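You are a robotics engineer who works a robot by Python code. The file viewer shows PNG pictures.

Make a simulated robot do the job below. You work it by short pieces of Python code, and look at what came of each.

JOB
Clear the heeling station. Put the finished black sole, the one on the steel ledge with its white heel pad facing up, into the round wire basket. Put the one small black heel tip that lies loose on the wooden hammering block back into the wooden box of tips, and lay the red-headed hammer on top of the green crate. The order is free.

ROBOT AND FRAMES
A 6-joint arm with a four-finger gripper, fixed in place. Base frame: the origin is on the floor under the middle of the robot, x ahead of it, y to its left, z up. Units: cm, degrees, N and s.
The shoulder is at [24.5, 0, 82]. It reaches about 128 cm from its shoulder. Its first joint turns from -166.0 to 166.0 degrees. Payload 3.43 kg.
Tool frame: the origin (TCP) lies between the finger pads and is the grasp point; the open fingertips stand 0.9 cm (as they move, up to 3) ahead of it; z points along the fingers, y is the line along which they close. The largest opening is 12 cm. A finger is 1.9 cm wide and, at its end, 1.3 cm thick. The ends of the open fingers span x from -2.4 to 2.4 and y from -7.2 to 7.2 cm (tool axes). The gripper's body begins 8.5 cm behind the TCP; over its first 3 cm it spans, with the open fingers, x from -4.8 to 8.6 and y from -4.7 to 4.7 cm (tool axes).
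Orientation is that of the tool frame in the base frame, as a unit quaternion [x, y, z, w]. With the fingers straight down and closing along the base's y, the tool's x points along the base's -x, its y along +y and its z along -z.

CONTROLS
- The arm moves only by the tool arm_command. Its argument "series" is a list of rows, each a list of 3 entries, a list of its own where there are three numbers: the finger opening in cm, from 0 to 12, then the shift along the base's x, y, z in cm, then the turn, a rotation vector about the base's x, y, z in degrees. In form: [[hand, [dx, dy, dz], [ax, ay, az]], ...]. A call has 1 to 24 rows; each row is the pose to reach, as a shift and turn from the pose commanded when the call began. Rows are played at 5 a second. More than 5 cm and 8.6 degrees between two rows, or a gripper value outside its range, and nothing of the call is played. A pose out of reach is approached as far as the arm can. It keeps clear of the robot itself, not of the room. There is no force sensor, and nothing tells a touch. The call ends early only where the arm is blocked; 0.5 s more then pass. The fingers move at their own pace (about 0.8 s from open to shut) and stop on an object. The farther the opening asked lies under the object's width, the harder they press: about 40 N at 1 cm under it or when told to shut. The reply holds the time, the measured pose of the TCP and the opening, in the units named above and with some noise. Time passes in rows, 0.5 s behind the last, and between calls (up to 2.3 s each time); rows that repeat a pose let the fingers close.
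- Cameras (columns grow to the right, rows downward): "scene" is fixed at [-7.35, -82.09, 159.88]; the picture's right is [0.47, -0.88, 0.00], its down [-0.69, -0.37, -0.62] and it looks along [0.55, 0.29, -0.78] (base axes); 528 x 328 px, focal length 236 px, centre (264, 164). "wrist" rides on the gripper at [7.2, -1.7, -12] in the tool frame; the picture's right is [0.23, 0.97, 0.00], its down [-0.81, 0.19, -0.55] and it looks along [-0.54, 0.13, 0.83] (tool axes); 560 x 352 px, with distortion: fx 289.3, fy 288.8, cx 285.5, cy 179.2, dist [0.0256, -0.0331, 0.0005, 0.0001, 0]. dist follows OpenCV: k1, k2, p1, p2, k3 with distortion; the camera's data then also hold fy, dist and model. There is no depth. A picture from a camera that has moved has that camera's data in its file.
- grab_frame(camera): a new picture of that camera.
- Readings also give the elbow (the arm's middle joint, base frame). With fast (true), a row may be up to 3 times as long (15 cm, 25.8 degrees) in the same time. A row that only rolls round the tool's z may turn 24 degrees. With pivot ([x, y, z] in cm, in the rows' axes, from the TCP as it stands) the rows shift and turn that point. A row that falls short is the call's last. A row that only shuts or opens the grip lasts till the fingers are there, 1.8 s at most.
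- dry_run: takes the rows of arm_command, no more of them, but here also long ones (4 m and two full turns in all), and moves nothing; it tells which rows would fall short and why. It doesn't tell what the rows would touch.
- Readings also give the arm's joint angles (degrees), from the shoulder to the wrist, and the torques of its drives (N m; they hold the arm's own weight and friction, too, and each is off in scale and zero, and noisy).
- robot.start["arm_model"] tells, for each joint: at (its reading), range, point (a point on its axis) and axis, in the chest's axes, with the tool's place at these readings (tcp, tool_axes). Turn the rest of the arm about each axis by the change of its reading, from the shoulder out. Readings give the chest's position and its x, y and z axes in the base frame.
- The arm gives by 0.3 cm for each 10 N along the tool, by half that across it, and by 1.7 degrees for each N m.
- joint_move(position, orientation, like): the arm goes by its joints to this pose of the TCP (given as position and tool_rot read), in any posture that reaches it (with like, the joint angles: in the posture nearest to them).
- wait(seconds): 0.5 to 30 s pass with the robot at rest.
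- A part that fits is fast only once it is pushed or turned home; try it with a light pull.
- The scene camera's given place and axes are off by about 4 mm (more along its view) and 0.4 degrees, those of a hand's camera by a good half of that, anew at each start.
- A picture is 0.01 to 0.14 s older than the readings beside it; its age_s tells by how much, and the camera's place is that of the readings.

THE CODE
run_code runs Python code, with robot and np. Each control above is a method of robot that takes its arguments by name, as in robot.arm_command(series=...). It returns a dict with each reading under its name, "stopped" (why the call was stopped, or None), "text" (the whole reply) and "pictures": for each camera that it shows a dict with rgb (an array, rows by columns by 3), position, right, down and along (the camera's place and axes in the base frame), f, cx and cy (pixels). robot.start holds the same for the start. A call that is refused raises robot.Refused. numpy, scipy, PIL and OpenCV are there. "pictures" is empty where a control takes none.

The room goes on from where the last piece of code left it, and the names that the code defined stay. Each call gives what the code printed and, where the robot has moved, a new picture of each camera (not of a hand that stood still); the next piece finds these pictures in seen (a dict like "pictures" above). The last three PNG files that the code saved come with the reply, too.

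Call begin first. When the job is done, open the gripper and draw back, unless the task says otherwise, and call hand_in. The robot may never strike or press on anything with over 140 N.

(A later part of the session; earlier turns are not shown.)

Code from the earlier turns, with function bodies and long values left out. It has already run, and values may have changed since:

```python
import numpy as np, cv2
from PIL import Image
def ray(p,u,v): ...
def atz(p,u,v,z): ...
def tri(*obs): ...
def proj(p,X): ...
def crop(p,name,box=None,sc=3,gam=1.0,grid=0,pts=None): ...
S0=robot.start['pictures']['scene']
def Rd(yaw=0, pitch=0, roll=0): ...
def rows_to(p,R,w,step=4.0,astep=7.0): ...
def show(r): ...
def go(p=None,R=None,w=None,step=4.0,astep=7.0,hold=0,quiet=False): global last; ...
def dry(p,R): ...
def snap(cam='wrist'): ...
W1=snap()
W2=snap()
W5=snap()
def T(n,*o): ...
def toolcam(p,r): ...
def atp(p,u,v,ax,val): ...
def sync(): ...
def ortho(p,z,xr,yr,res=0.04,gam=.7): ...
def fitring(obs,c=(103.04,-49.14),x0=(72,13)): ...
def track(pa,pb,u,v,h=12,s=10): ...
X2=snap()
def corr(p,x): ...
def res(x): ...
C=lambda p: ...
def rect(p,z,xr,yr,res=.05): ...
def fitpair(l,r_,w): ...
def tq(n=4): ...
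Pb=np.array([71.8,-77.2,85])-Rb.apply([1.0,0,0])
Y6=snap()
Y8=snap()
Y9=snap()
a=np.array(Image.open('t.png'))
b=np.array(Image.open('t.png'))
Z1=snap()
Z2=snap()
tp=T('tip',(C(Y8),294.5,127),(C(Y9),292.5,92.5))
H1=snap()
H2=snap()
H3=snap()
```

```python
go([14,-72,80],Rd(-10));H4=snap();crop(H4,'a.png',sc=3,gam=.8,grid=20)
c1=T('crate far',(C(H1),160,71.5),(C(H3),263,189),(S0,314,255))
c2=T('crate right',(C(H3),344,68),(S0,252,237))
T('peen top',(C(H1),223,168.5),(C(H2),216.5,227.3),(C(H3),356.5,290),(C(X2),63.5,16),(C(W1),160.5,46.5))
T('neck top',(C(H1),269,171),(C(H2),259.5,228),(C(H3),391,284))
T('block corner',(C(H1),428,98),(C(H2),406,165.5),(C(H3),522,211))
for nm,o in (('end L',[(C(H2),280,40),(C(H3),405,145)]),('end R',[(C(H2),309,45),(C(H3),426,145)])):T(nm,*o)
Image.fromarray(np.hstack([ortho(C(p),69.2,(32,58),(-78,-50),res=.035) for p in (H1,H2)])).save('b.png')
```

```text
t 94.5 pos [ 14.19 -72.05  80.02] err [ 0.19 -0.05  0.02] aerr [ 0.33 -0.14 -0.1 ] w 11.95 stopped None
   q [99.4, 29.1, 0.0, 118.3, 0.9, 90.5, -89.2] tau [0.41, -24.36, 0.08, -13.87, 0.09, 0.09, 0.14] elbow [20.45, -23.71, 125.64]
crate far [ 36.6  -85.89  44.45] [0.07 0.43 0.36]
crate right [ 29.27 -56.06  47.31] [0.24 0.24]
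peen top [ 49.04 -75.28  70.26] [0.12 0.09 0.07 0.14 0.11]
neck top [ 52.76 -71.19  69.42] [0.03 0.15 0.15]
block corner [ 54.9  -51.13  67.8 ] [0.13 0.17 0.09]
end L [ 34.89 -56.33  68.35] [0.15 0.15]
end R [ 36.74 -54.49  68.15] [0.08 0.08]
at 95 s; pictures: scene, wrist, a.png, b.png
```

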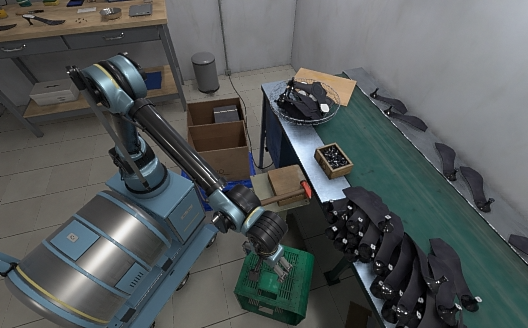

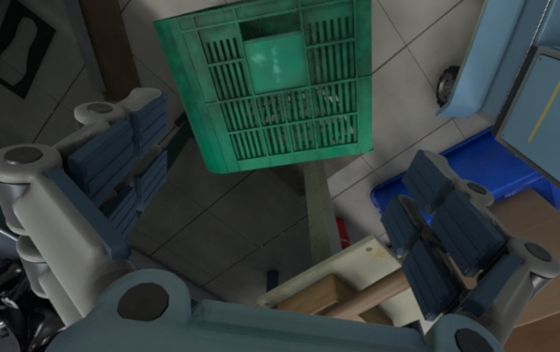

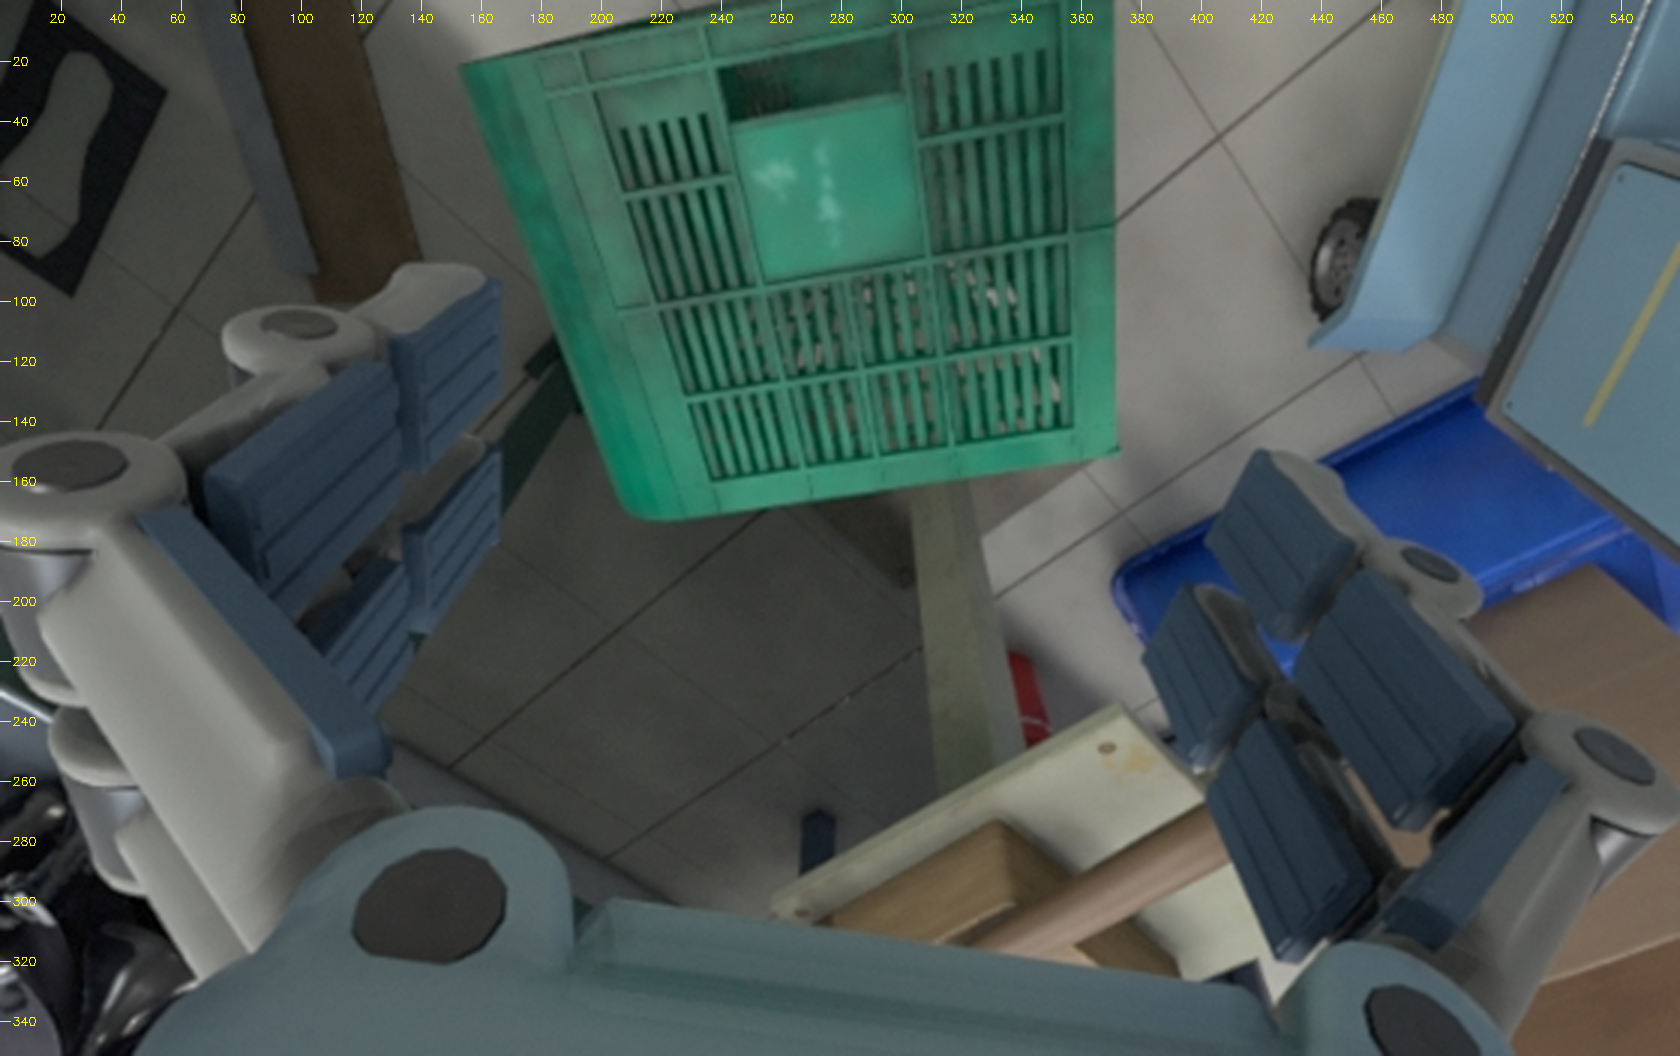

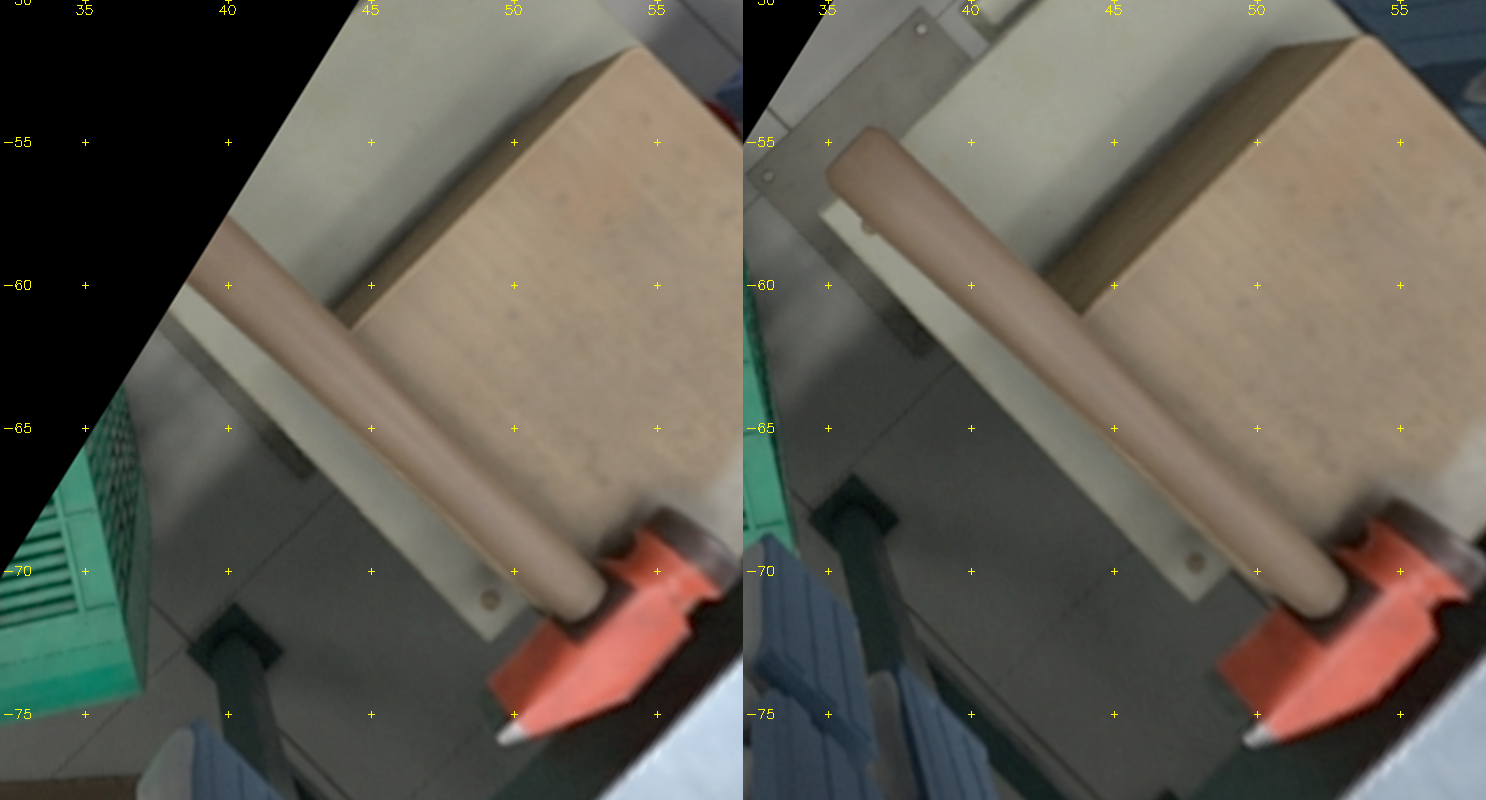

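```python
T('c right',(C(H3),344,68),(C(H4),372.5,150))
T('hole a',(C(H3),193,46),(C(H4),299,11))
T('hole b',(C(H3),176,90),(C(H4),239,23))
T('hole c',(C(H3),188,95.5),(C(H4),243,40.5))
T('hole d',(C(H3),208,56),(C(H4),301,30))
T('grid a',(C(H3),266,167),(C(H4),237,159.5),(C(H2),162,91),(C(H1),163,36))
T('grid b',(C(H3),324,76),(C(H4),357,142))
for z in np.arange(44,49.1,.5):
    ims=[rect(C(p),z,(20,30),(-80,-64)) for p in (H3,H4)]
    print('%.1f %.3f'%(z,np.corrcoef([i.ravel() for i in ims])[0,1]))
Image.fromarray(np.hstack([ortho(C(p),46.3,(0,42),(-95,-50),res=.055) for p in (H3,H4)])).save('b.png')
```

```text
c right [ 29.5  -56.04  46.98] [0.13 0.13]
hole a [  9.14 -70.57  46.91] [0.1 0.1]
hole b [ 10.96 -78.66  46.92] [0.04 0.04]
hole c [ 13.08 -78.15  46.78] [0.03 0.03]
hole d [ 11.6  -70.16  46.64] [0.28 0.28]
grid a [ 32.89 -80.06  46.85] [0.22 0.34 0.5  0.2 ]
grid b [ 27.9  -59.18  47.41] [0.13 0.13]
44.0 -0.004
44.5 -0.445
45.0 -0.681
45.5 -0.513
46.0 0.028
46.5 0.614
47.0 0.803
47.5 0.409
48.0 -0.259
48.5 -0.643
49.0 -0.447
at 95 s; pictures: b.png
```

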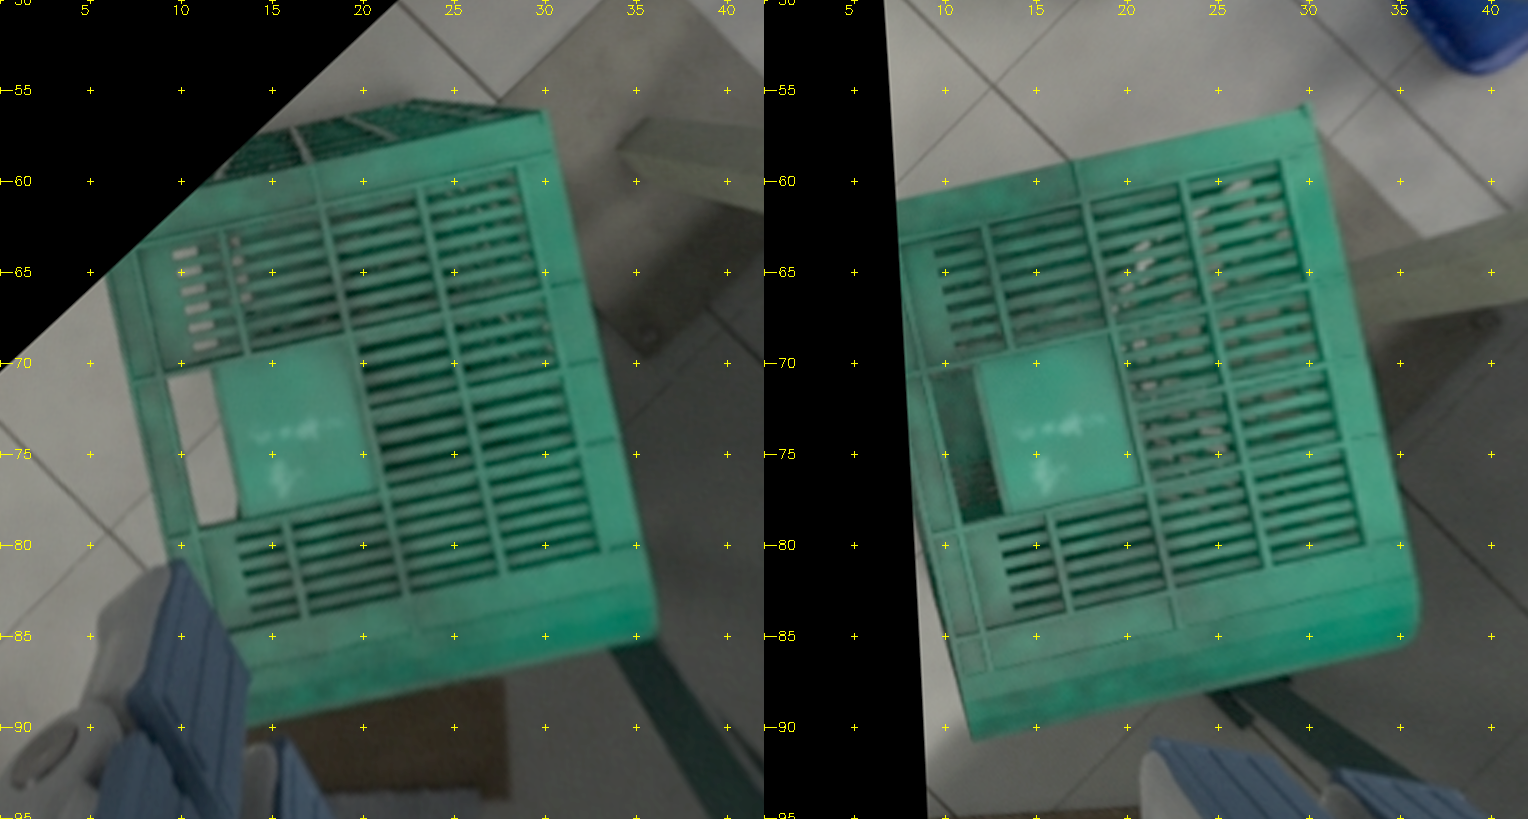

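```python
go([20,-68,88],Rd(-43),w=6)
Rh=Rd(-43);Ph=np.array([49.75,-68.4,70.8])
go([Ph[0],Ph[1],86],Rh)
go([Ph[0],Ph[1],76.5],Rh,step=2.5)
H5=snap();crop(H5,'a.png',sc=3,gam=.8,grid=20)
Image.fromarray(ortho(C(H5),68.9,(44,57),(-76,-63),res=.015)).save('b.png')
```

```text
t 96.0 pos [ 20.05 -67.96  88.05] err [0.05 0.04 0.05] aerr [-0.19 -0.17 -0.18] w 6.01 stopped None
   q [95.0, 20.0, 0.0, 111.4, 1.0, 89.9, -51.9] tau [1.04, -20.88, -0.31, -14.13, 0.21, 0.18, 0.15] elbow [22.97, -16.89, 128.96]
t 98.7 pos [ 49.75 -68.44  85.89] err [ 0.   -0.04 -0.11] aerr [-0.13 -0.32 -0.07] w 6.01 stopped None
   q [70.9, 25.2, 0.0, 111.4, 1.0, 89.5, -27.9] tau [1.57, -22.73, 0.01, -13.93, 0.12, -0.06, 0.05] elbow [31.5, -20.21, 127.03]
t 99.9 pos [ 49.74 -68.43  76.44] err [-0.01 -0.03 -0.06] aerr [-0.13 -0.32 -0.07] w 6.01 stopped None
   q [70.8, 30.1, 0.0, 122.3, 1.0, 89.4, -27.8] tau [1.28, -24.54, 0.26, -12.81, 0.05, 0.2, 0.11] elbow [32.61, -23.41, 125.22]
at 100 s; pictures: scene, wrist, a.png, b.png
```

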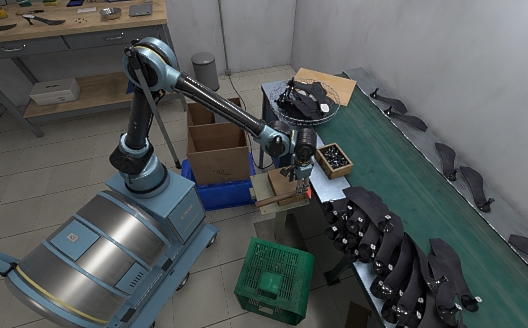

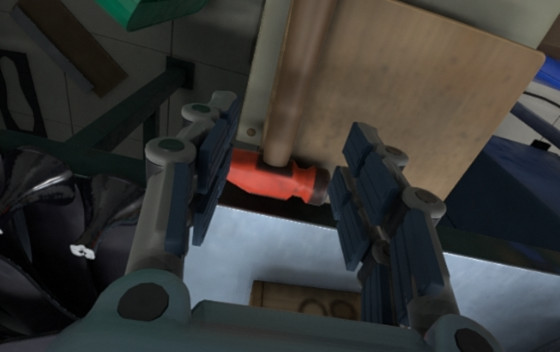

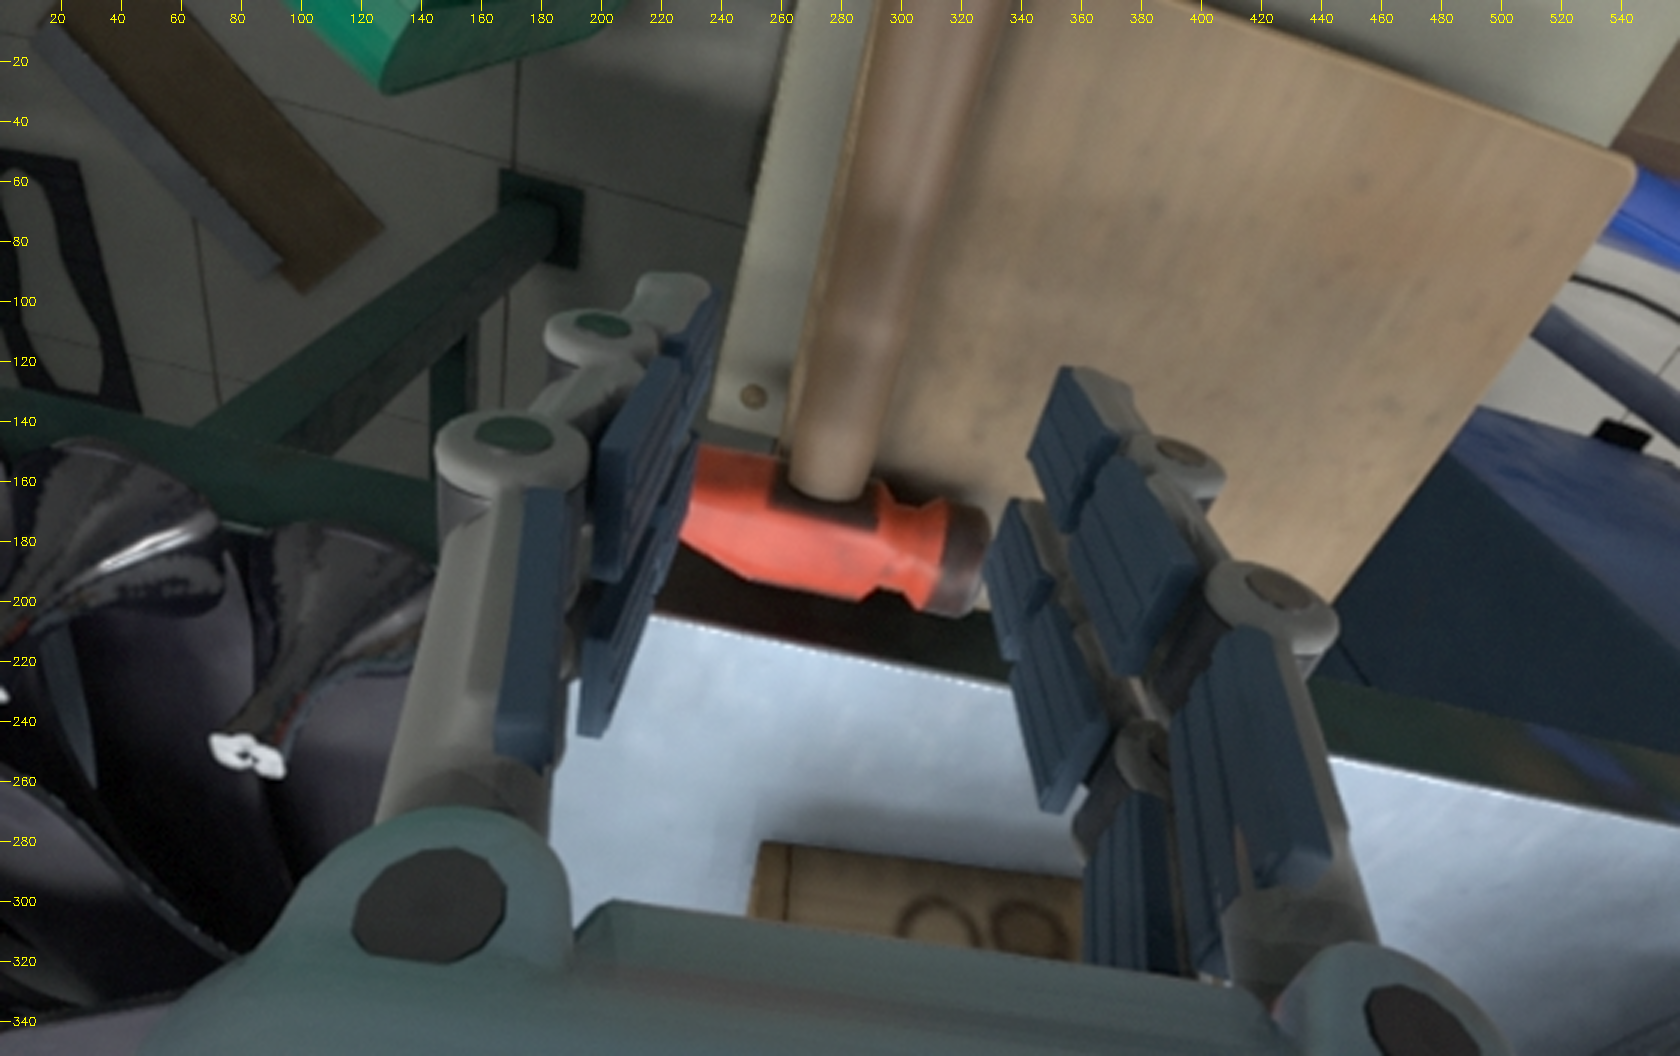

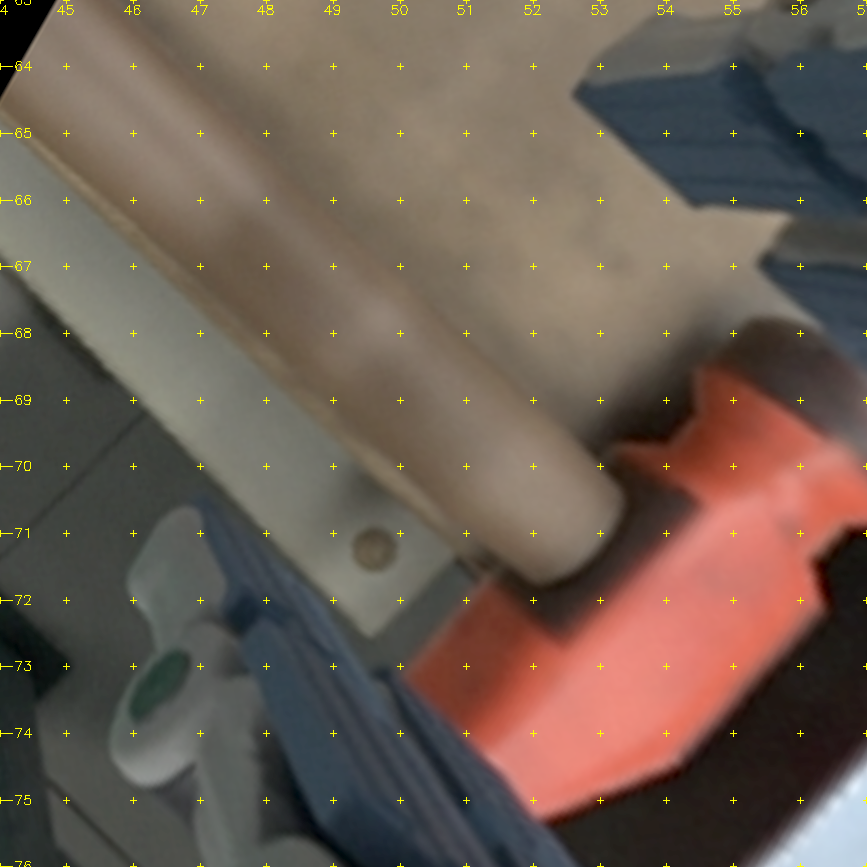

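```python
Ph=np.array([49.85,-68.35,70.72])
go([Ph[0],Ph[1],73],Rh,w=4.6,step=1.5)
go(Ph,Rh,step=.8)
H6=snap();crop(H6,'a.png',sc=2,gam=.7,grid=20)
go(w=3.0,hold=1)
go(w=2.2,hold=1)
go(w=0.5,hold=3)
H7=snap();crop(H7,'b.png',sc=2,gam=.7,grid=20)
```

```text
t 100.9 pos [ 49.83 -68.23  72.96] err [-0.02  0.12 -0.04] aerr [-0.19 -0.17 -0.07] w 4.59 stopped None
   q [70.7, 32.3, 0.0, 126.2, 0.9, 89.5, -27.6] tau [0.58, -24.88, -0.44, -12.74, 0.13, -0.05, 0.15] elbow [33.39, -25.29, 124.11]
t 102.0 pos [ 49.82 -68.41  70.73] err [-0.03 -0.06  0.01] aerr [-0.19 -0.17 -0.07] w 4.59 stopped None
   q [70.7, 34.0, 0.0, 128.7, 0.9, 89.5, -27.7] tau [0.14, -25.16, 0.32, -12.38, 0.08, 0.09, 0.14] elbow [33.72, -26.22, 122.97]
t 102.7 pos [ 49.9  -68.34  70.77] err [0.05 0.01 0.05] aerr [-0.19 -0.17 -0.07] w 2.97 stopped None
   q [70.6, 34.0, 0.0, 128.7, 0.8, 89.5, -27.6] tau [0.57, -25.29, 0.38, -12.06, 0.05, 0.03, 0.07] elbow [33.72, -26.22, 122.97]
t 103.5 pos [ 49.88 -68.38  70.8 ] err [ 0.03 -0.03  0.08] aerr [-0.26 -0.02 -0.07] w 2.31 stopped None
   q [70.6, 34.0, 0.0, 128.7, 0.8, 89.5, -27.6] tau [-0.07, -24.71, -0.17, -11.56, 0.25, 0.12, 0.15] elbow [33.72, -26.22, 122.97]
t 104.7 pos [ 49.81 -68.49  70.73] err [-0.04 -0.14  0.01] aerr [-0.15 -0.06 -0.07] w 2.31 stopped None
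   q [70.7, 34.1, 0.0, 128.6, 0.8, 89.5, -27.6] tau [0.83, -24.48, -0.23, -11.84, 0.2, -0.12, 0.12] elbow [33.72, -26.22, 122.97]
at 105 s; pictures: scene, wrist, a.png, b.png
```

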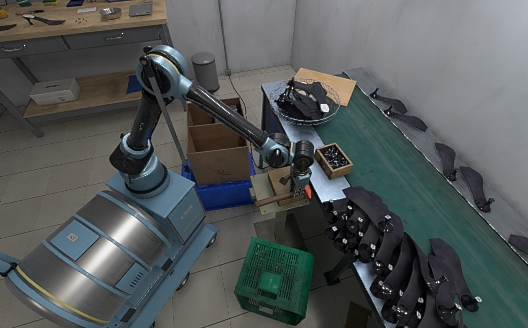

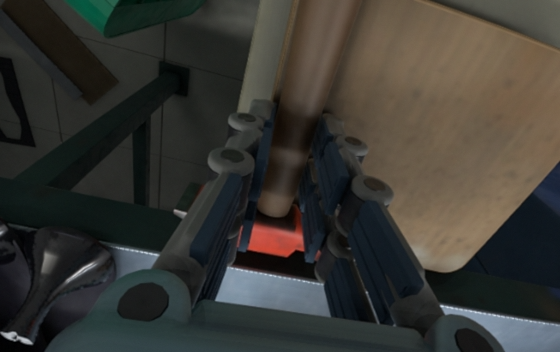

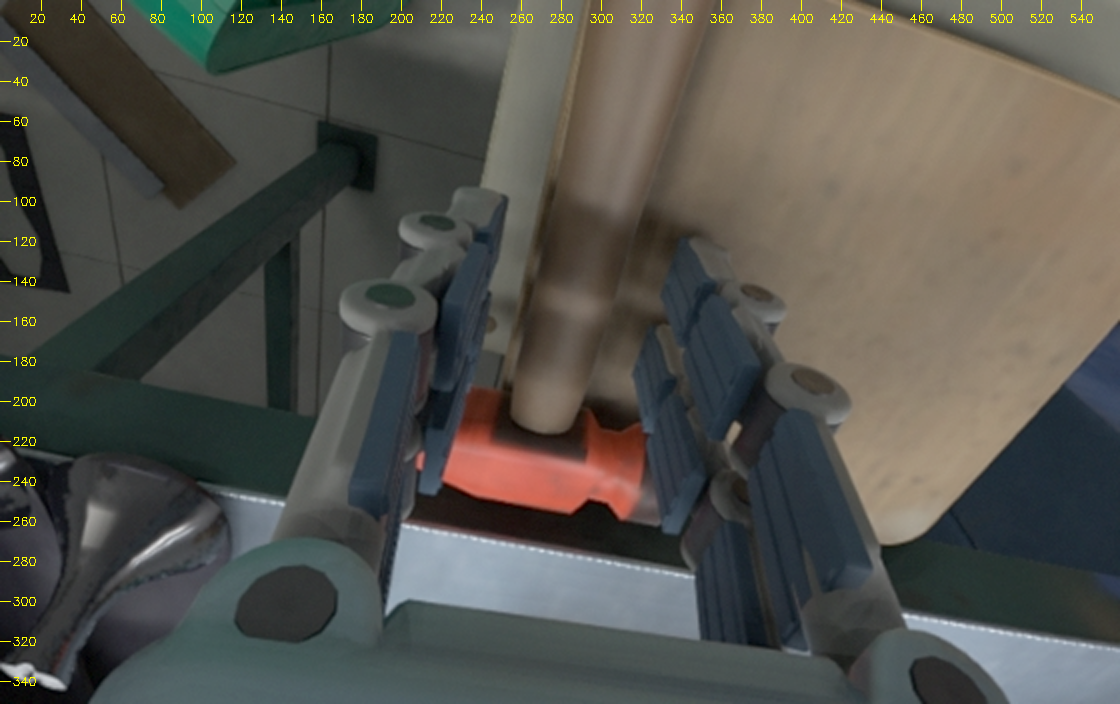

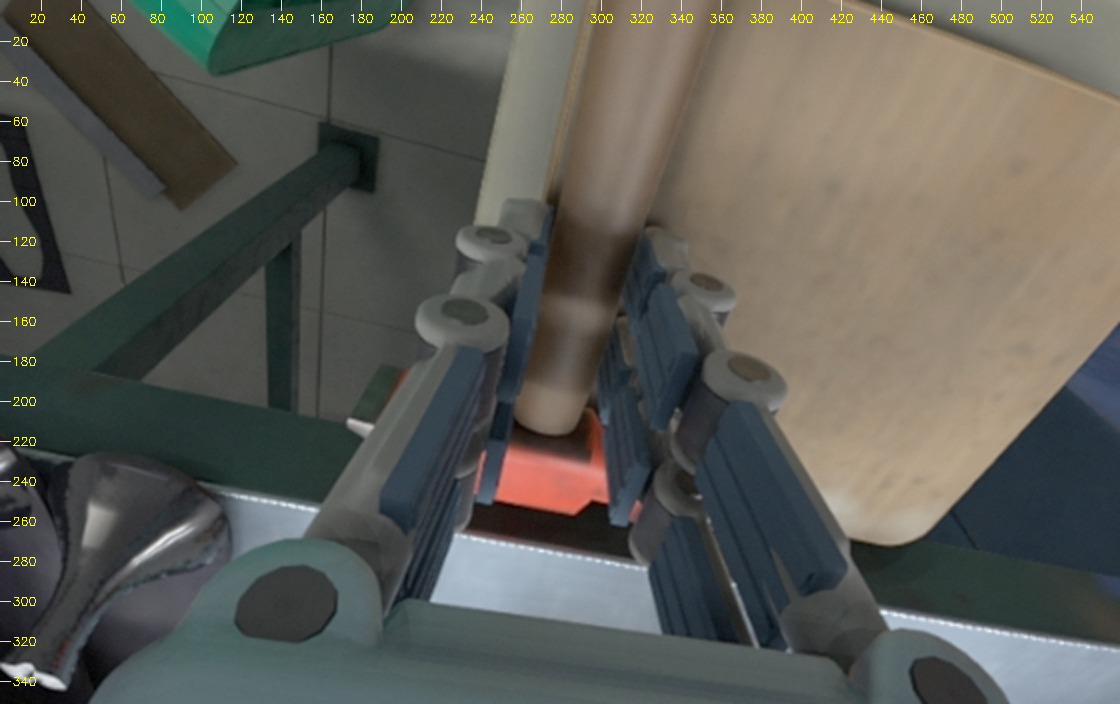

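```python
go(Ph+[0,0,1.0],step=.4,hold=2)
H8=snap();crop(H8,'a.png',sc=2,gam=.7,grid=20)
print(track(H7,H8,275,220,h=14))
crop(snap('scene'),'b.png',box=(240,150,330,225),sc=9,gam=.8,grid=20)
```

```text
t 105.8 pos [ 49.77 -68.37  71.58] err [-0.08 -0.02 -0.14] aerr [-0.11  0.04 -0.07] w 2.31 stopped None
   q [70.6, 33.5, 0.0, 127.6, 0.6, 89.7, -27.6] tau [0.98, -25.55, 0.09, -13.26, 0.14, -0.21, 0.07] elbow [33.45, -25.63, 123.49]
(array([ 0.75, -6.75]), 0.99)
at 106 s; pictures: scene, wrist, a.png, b.png
```

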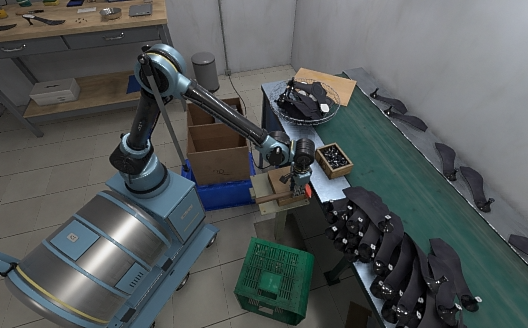

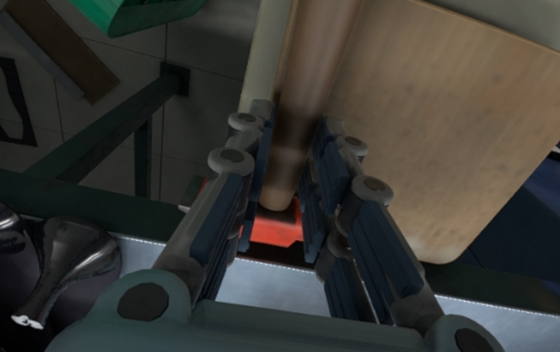

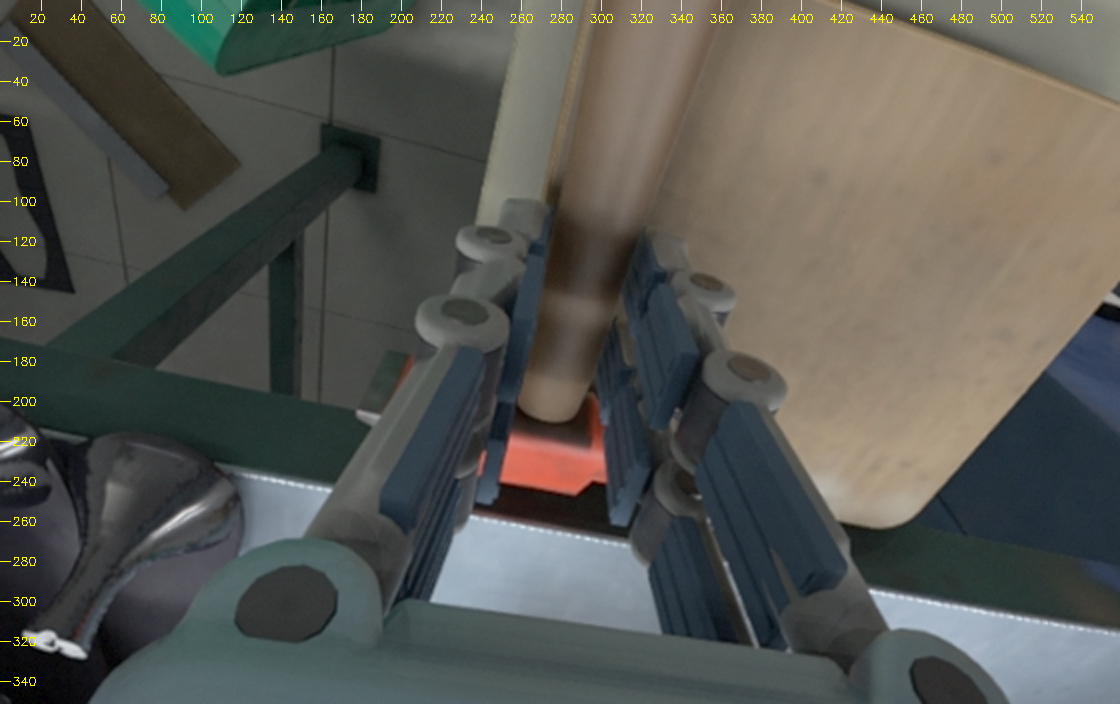

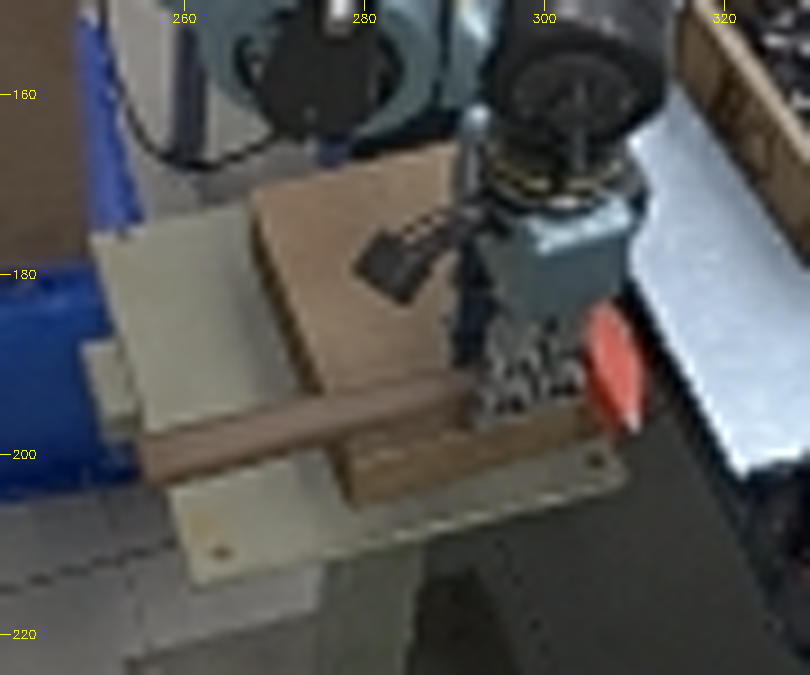

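```python
go(Ph,step=.3,hold=2)
H9=snap();print(track(H7,H9,275,220,h=14))
crop(snap('scene'),'b.png',box=(240,150,330,225),sc=9,gam=.8,grid=20)
crop(H9,'a.png',sc=2,gam=.7,grid=20)
```

```text
t 107.1 pos [ 49.8  -68.42  70.9 ] err [-0.05 -0.07  0.18] aerr [-0.23 -0.28  0.08] w 2.31 stopped None
   q [70.7, 33.9, 0.0, 128.6, 0.9, 89.4, -27.7] tau [0.66, -24.24, 0.67, -12.05, 0.21, 0.05, 0.13] elbow [33.57, -26.29, 123.26]
(array([ 0.5 , -1.25]), 1.0)
at 107 s; pictures: scene, wrist, b.png, a.png
```

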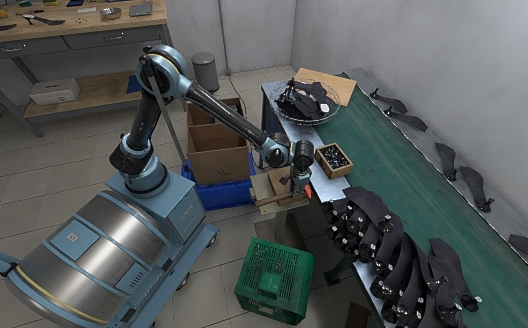

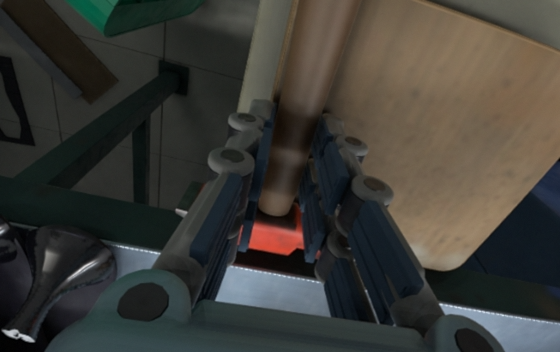

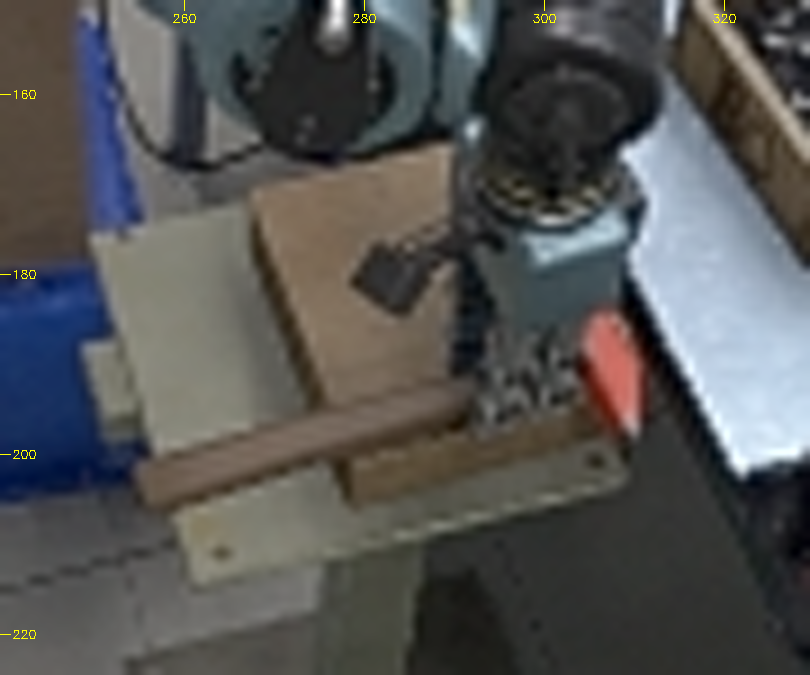

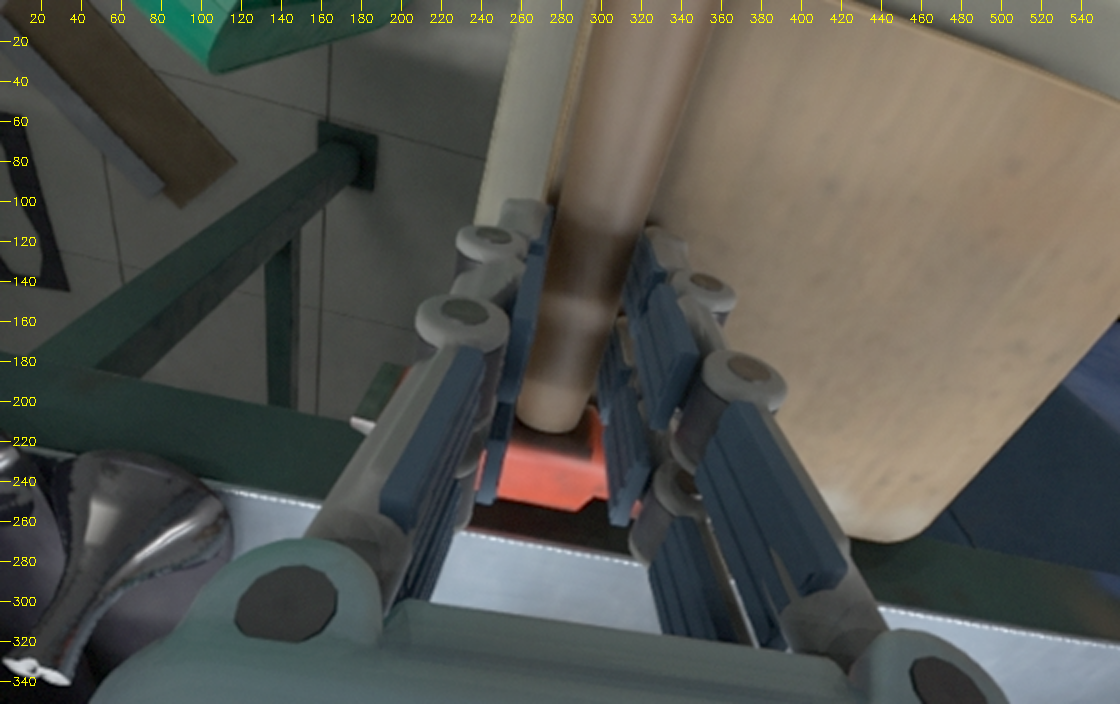

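```python
go(Ph+[0,0,-.1],hold=1,quiet=True)
go(w=2.8,hold=3);Ha=snap();print(track(H7,Ha,275,220,h=14))
go(w=4.6,hold=3);Hb=snap();d,q=track(Ha,Hb,275,220,h=14);print(d,q)
assert np.abs(d).max()<2
go(Ph+[0,0,7],step=1.5)
go([53,-71.5,80],Rh,w=12);Hc=snap()
go([57,-75,80],Rh,w=12);Hd=snap()
crop(Hc,'a.png',box=(180,20,400,180),sc=6,gam=.7,grid=10)
crop(Hd,'b.png',box=(180,0,400,160),sc=6,gam=.7,grid=10)
Image.fromarray(np.hstack([ortho(C(p),69.1,(47,59),(-78,-66),res=.015) for p in (Hc,Hd)])).save('c.png')
```

```text
t 109.0 pos [ 49.84 -68.32  70.62] err [-0.01  0.03  0.  ] aerr [ 0.04  0.11 -0.07] w 2.86 stopped None
   q [70.6, 34.2, 0.0, 128.7, 0.6, 89.8, -27.6] tau [1.06, -24.74, 0.72, -12.0, 0.03, 0.11, -0.04] elbow [33.79, -26.35, 123.1]
(array([1.25, 1.  ]), 1.0)
t 110.2 pos [ 49.81 -68.36  70.68] err [-0.04 -0.01  0.06] aerr [ 0.28 -0.23 -0.07] w 4.66 stopped None
   q [70.8, 34.2, 0.0, 128.6, 1.1, 89.9, -27.7] tau [0.56, -24.25, 0.16, -11.88, 0.13, 0.16, 0.07] elbow [33.79, -26.27, 122.86]
[-1.   -0.25] 1.0
t 111.8 pos [ 49.79 -68.34  77.76] err [-0.06  0.01  0.04] aerr [ 0.28 -0.23 -0.07] w 4.66 stopped None
   q [70.8, 29.6, 0.0, 120.8, 1.1, 89.9, -27.8] tau [0.84, -23.57, 0.65, -13.46, 0.08, 0.04, 0.05] elbow [32.7, -22.94, 125.2]
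t 112.8 pos [ 53.06 -71.58  79.87] err [ 0.06 -0.08 -0.13] aerr [ 0.02 -0.26 -0.07] w 11.99 stopped None
   q [69.3, 32.2, 0.0, 115.6, 1.0, 89.6, -26.2] tau [0.78, -25.81, -0.2, -14.27, 0.2, -0.01, 0.1] elbow [33.98, -24.93, 124.13]
t 113.6 pos [ 56.97 -75.1   79.9 ] err [-0.03 -0.1  -0.1 ] aerr [ 0.06 -0.15 -0.07] w 11.99 stopped None
   q [67.5, 37.4, 0.0, 111.9, 0.9, 89.8, -24.4] tau [1.2, -28.16, 0.25, -14.27, 0.21, 0.02, 0.04] elbow [36.19, -28.0, 121.66]
at 114 s; pictures: scene, wrist, a.png, b.png, c.png
```

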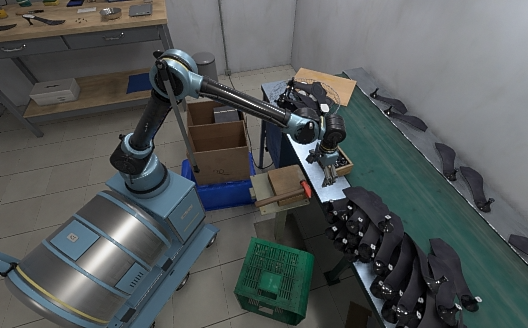

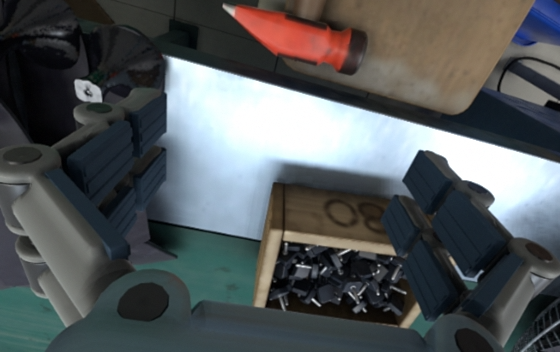

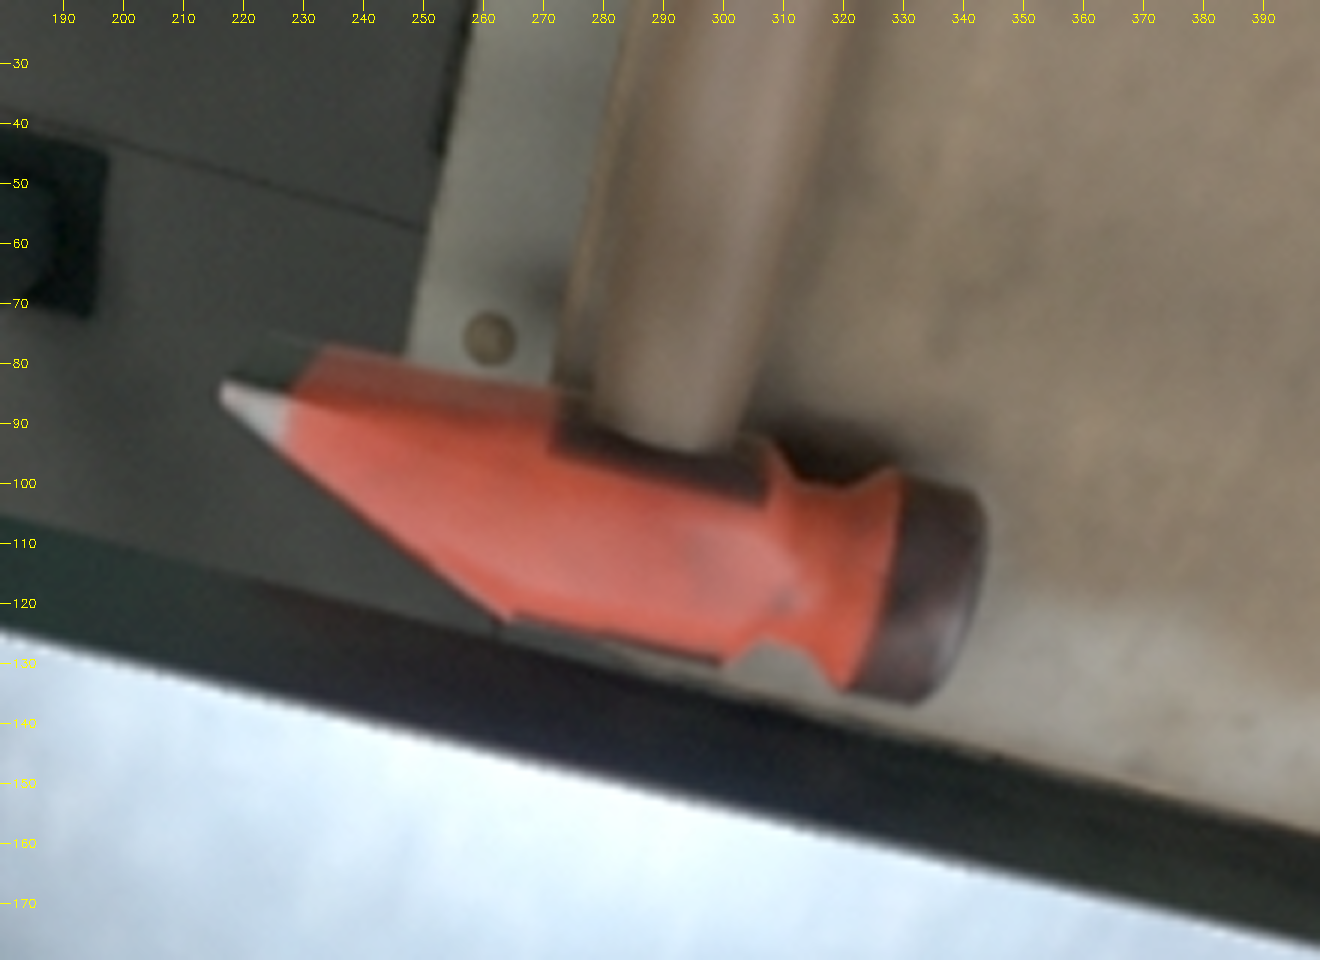

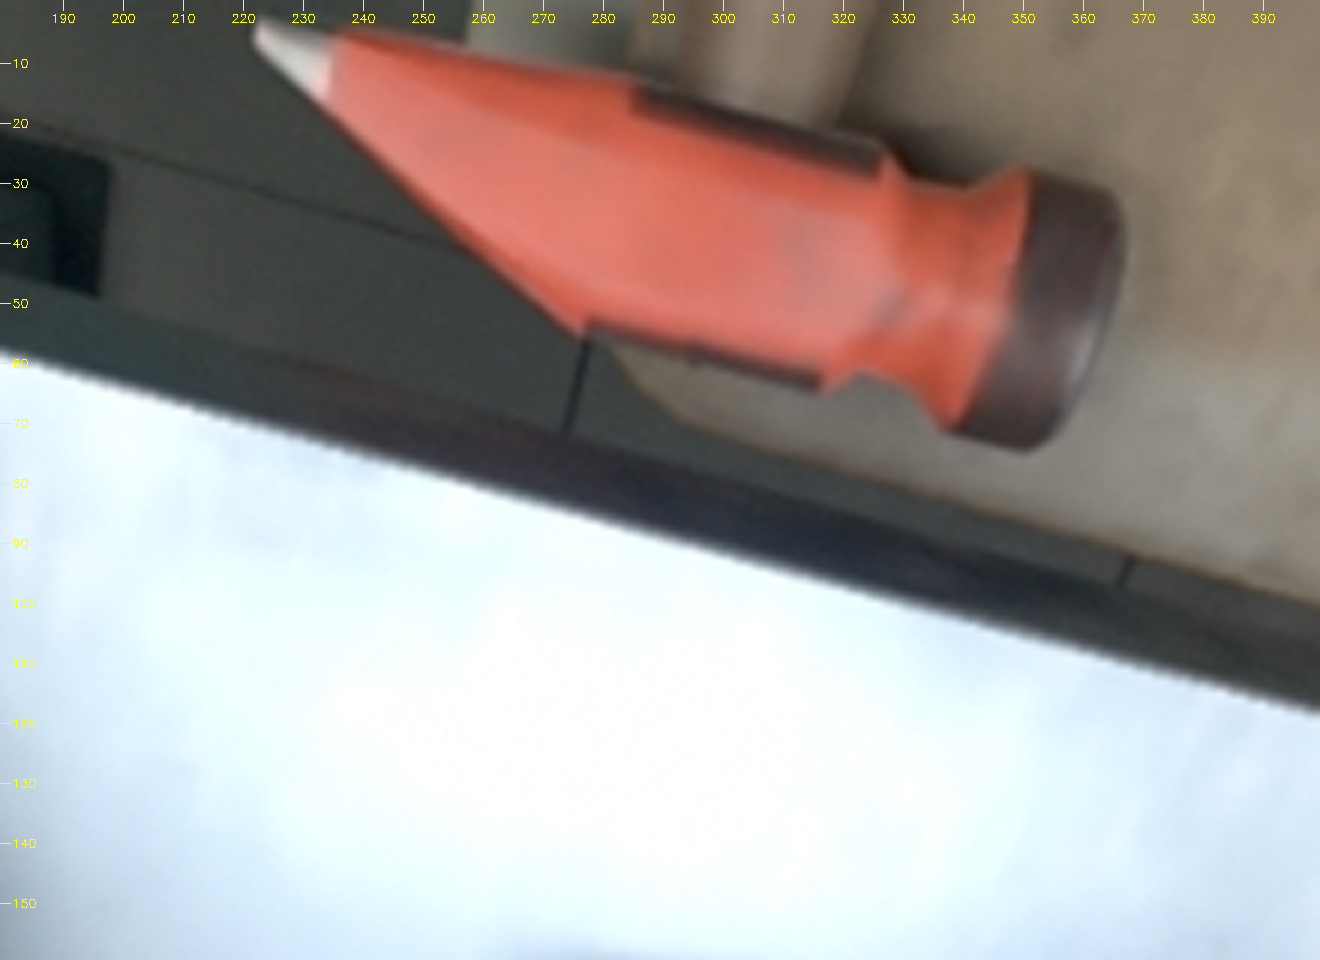

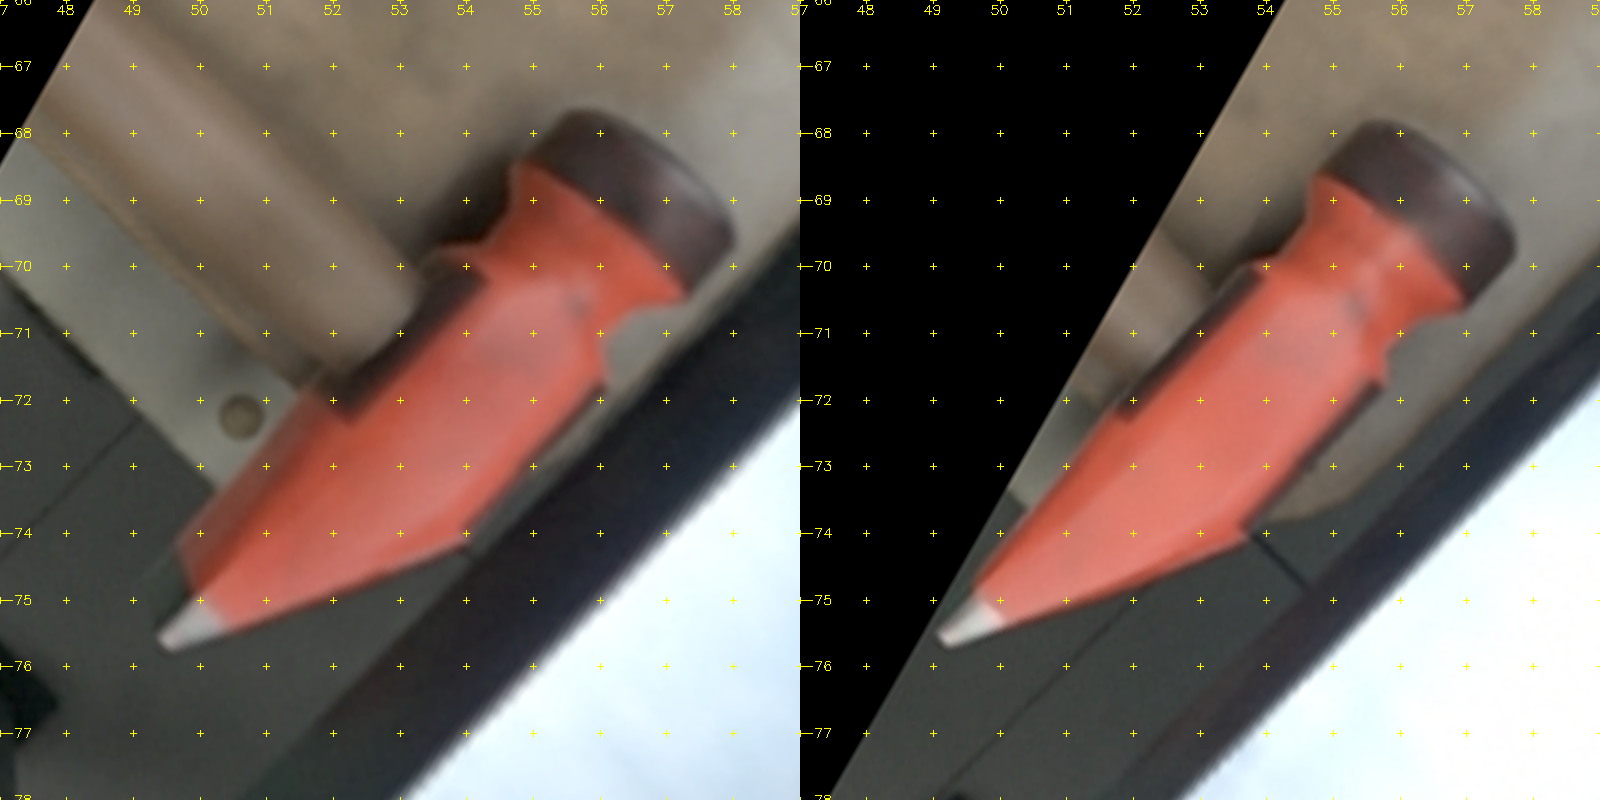

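```python
av=np.array([np.cos(np.radians(-46)),np.sin(np.radians(-46)),0]);nv=np.array([-av[1],av[0],0])
def an(X): return np.array([X@av,X@nv,X[2]])
pe=T('peen',(C(Hc),216.5,84.7),(C(Hd),222,4.8),(C(Hb),*(np.array([174,211.5]))))
print(an(pe),an(atz(C(Hc),216.5,84.7,70.26)),an(atz(C(Hd),222,4.8,70.26)))
for p,pts in ((Hc,[(342,101),(333,136),(344,113)]),(Hd,[(365,33),(353,74),(367,44)])):
    print([an(atz(C(p),u,v,69.2)) for u,v in pts])
print('cup',an(T('cup',(C(H5),146,190),(C(H6),115,262),(C(Hd),166,72))),an(T('cup',(C(H5),115,174),(C(H6),60,227),(C(Hd),122,27))))
Rh2=Rd(-46);Ph2=av*87.05+nv*-11.85;print(Ph2)
go([Ph2[0],Ph2[1],78],Rh2)
go([Ph2[0],Ph2[1],73.0],Rh2,step=1.5)
He=snap();crop(He,'a.png',sc=3,gam=.7,grid=20)
```

```text
peen [ 49.22 -75.38  70.12] [0.13 0.05 0.08]
[ 88.42 -16.96  70.12] [ 88.37 -16.81  70.26] [ 88.41 -16.99  70.26]
[array([87.17, -7.08, 69.2 ]), array([90.25, -6.63, 69.2 ]), array([88.06, -6.53, 69.2 ])]
[array([87.39, -7.2 , 69.2 ]), array([90.21, -6.88, 69.2 ]), array([88.  , -6.76, 69.2 ])]
cup [ 50.24 -81.55  69.72] [0.81 0.51 0.33]
cup [ 46.92 -81.91  70.1 ] [0.27 0.16 0.11]
cup [ 93.56 -20.51  69.72] [ 91.51 -23.15  70.1 ]
[ 51.95 -70.85   0.  ]
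t 114.6 pos [ 51.88 -70.81  77.97] err [-0.07  0.04 -0.03] aerr [-0.09 -0.21 -0.01] w 11.99 stopped None
   q [69.8, 32.2, 0.0, 118.6, 0.9, 89.5, -23.9] tau [0.53, -24.66, 0.6, -13.99, 0.17, 0.23, 0.25] elbow [33.54, -24.89, 124.41]
t 115.8 pos [ 51.88 -70.82  72.96] err [-0.07  0.03 -0.04] aerr [-0.09 -0.21 -0.01] w 11.99 stopped None
   q [69.8, 35.3, 0.0, 124.0, 0.8, 89.6, -23.9] tau [1.09, -25.59, -0.01, -12.91, 0.04, 0.08, 0.08] elbow [34.12, -27.18, 122.56]
at 116 s; pictures: scene, wrist, a.png
```

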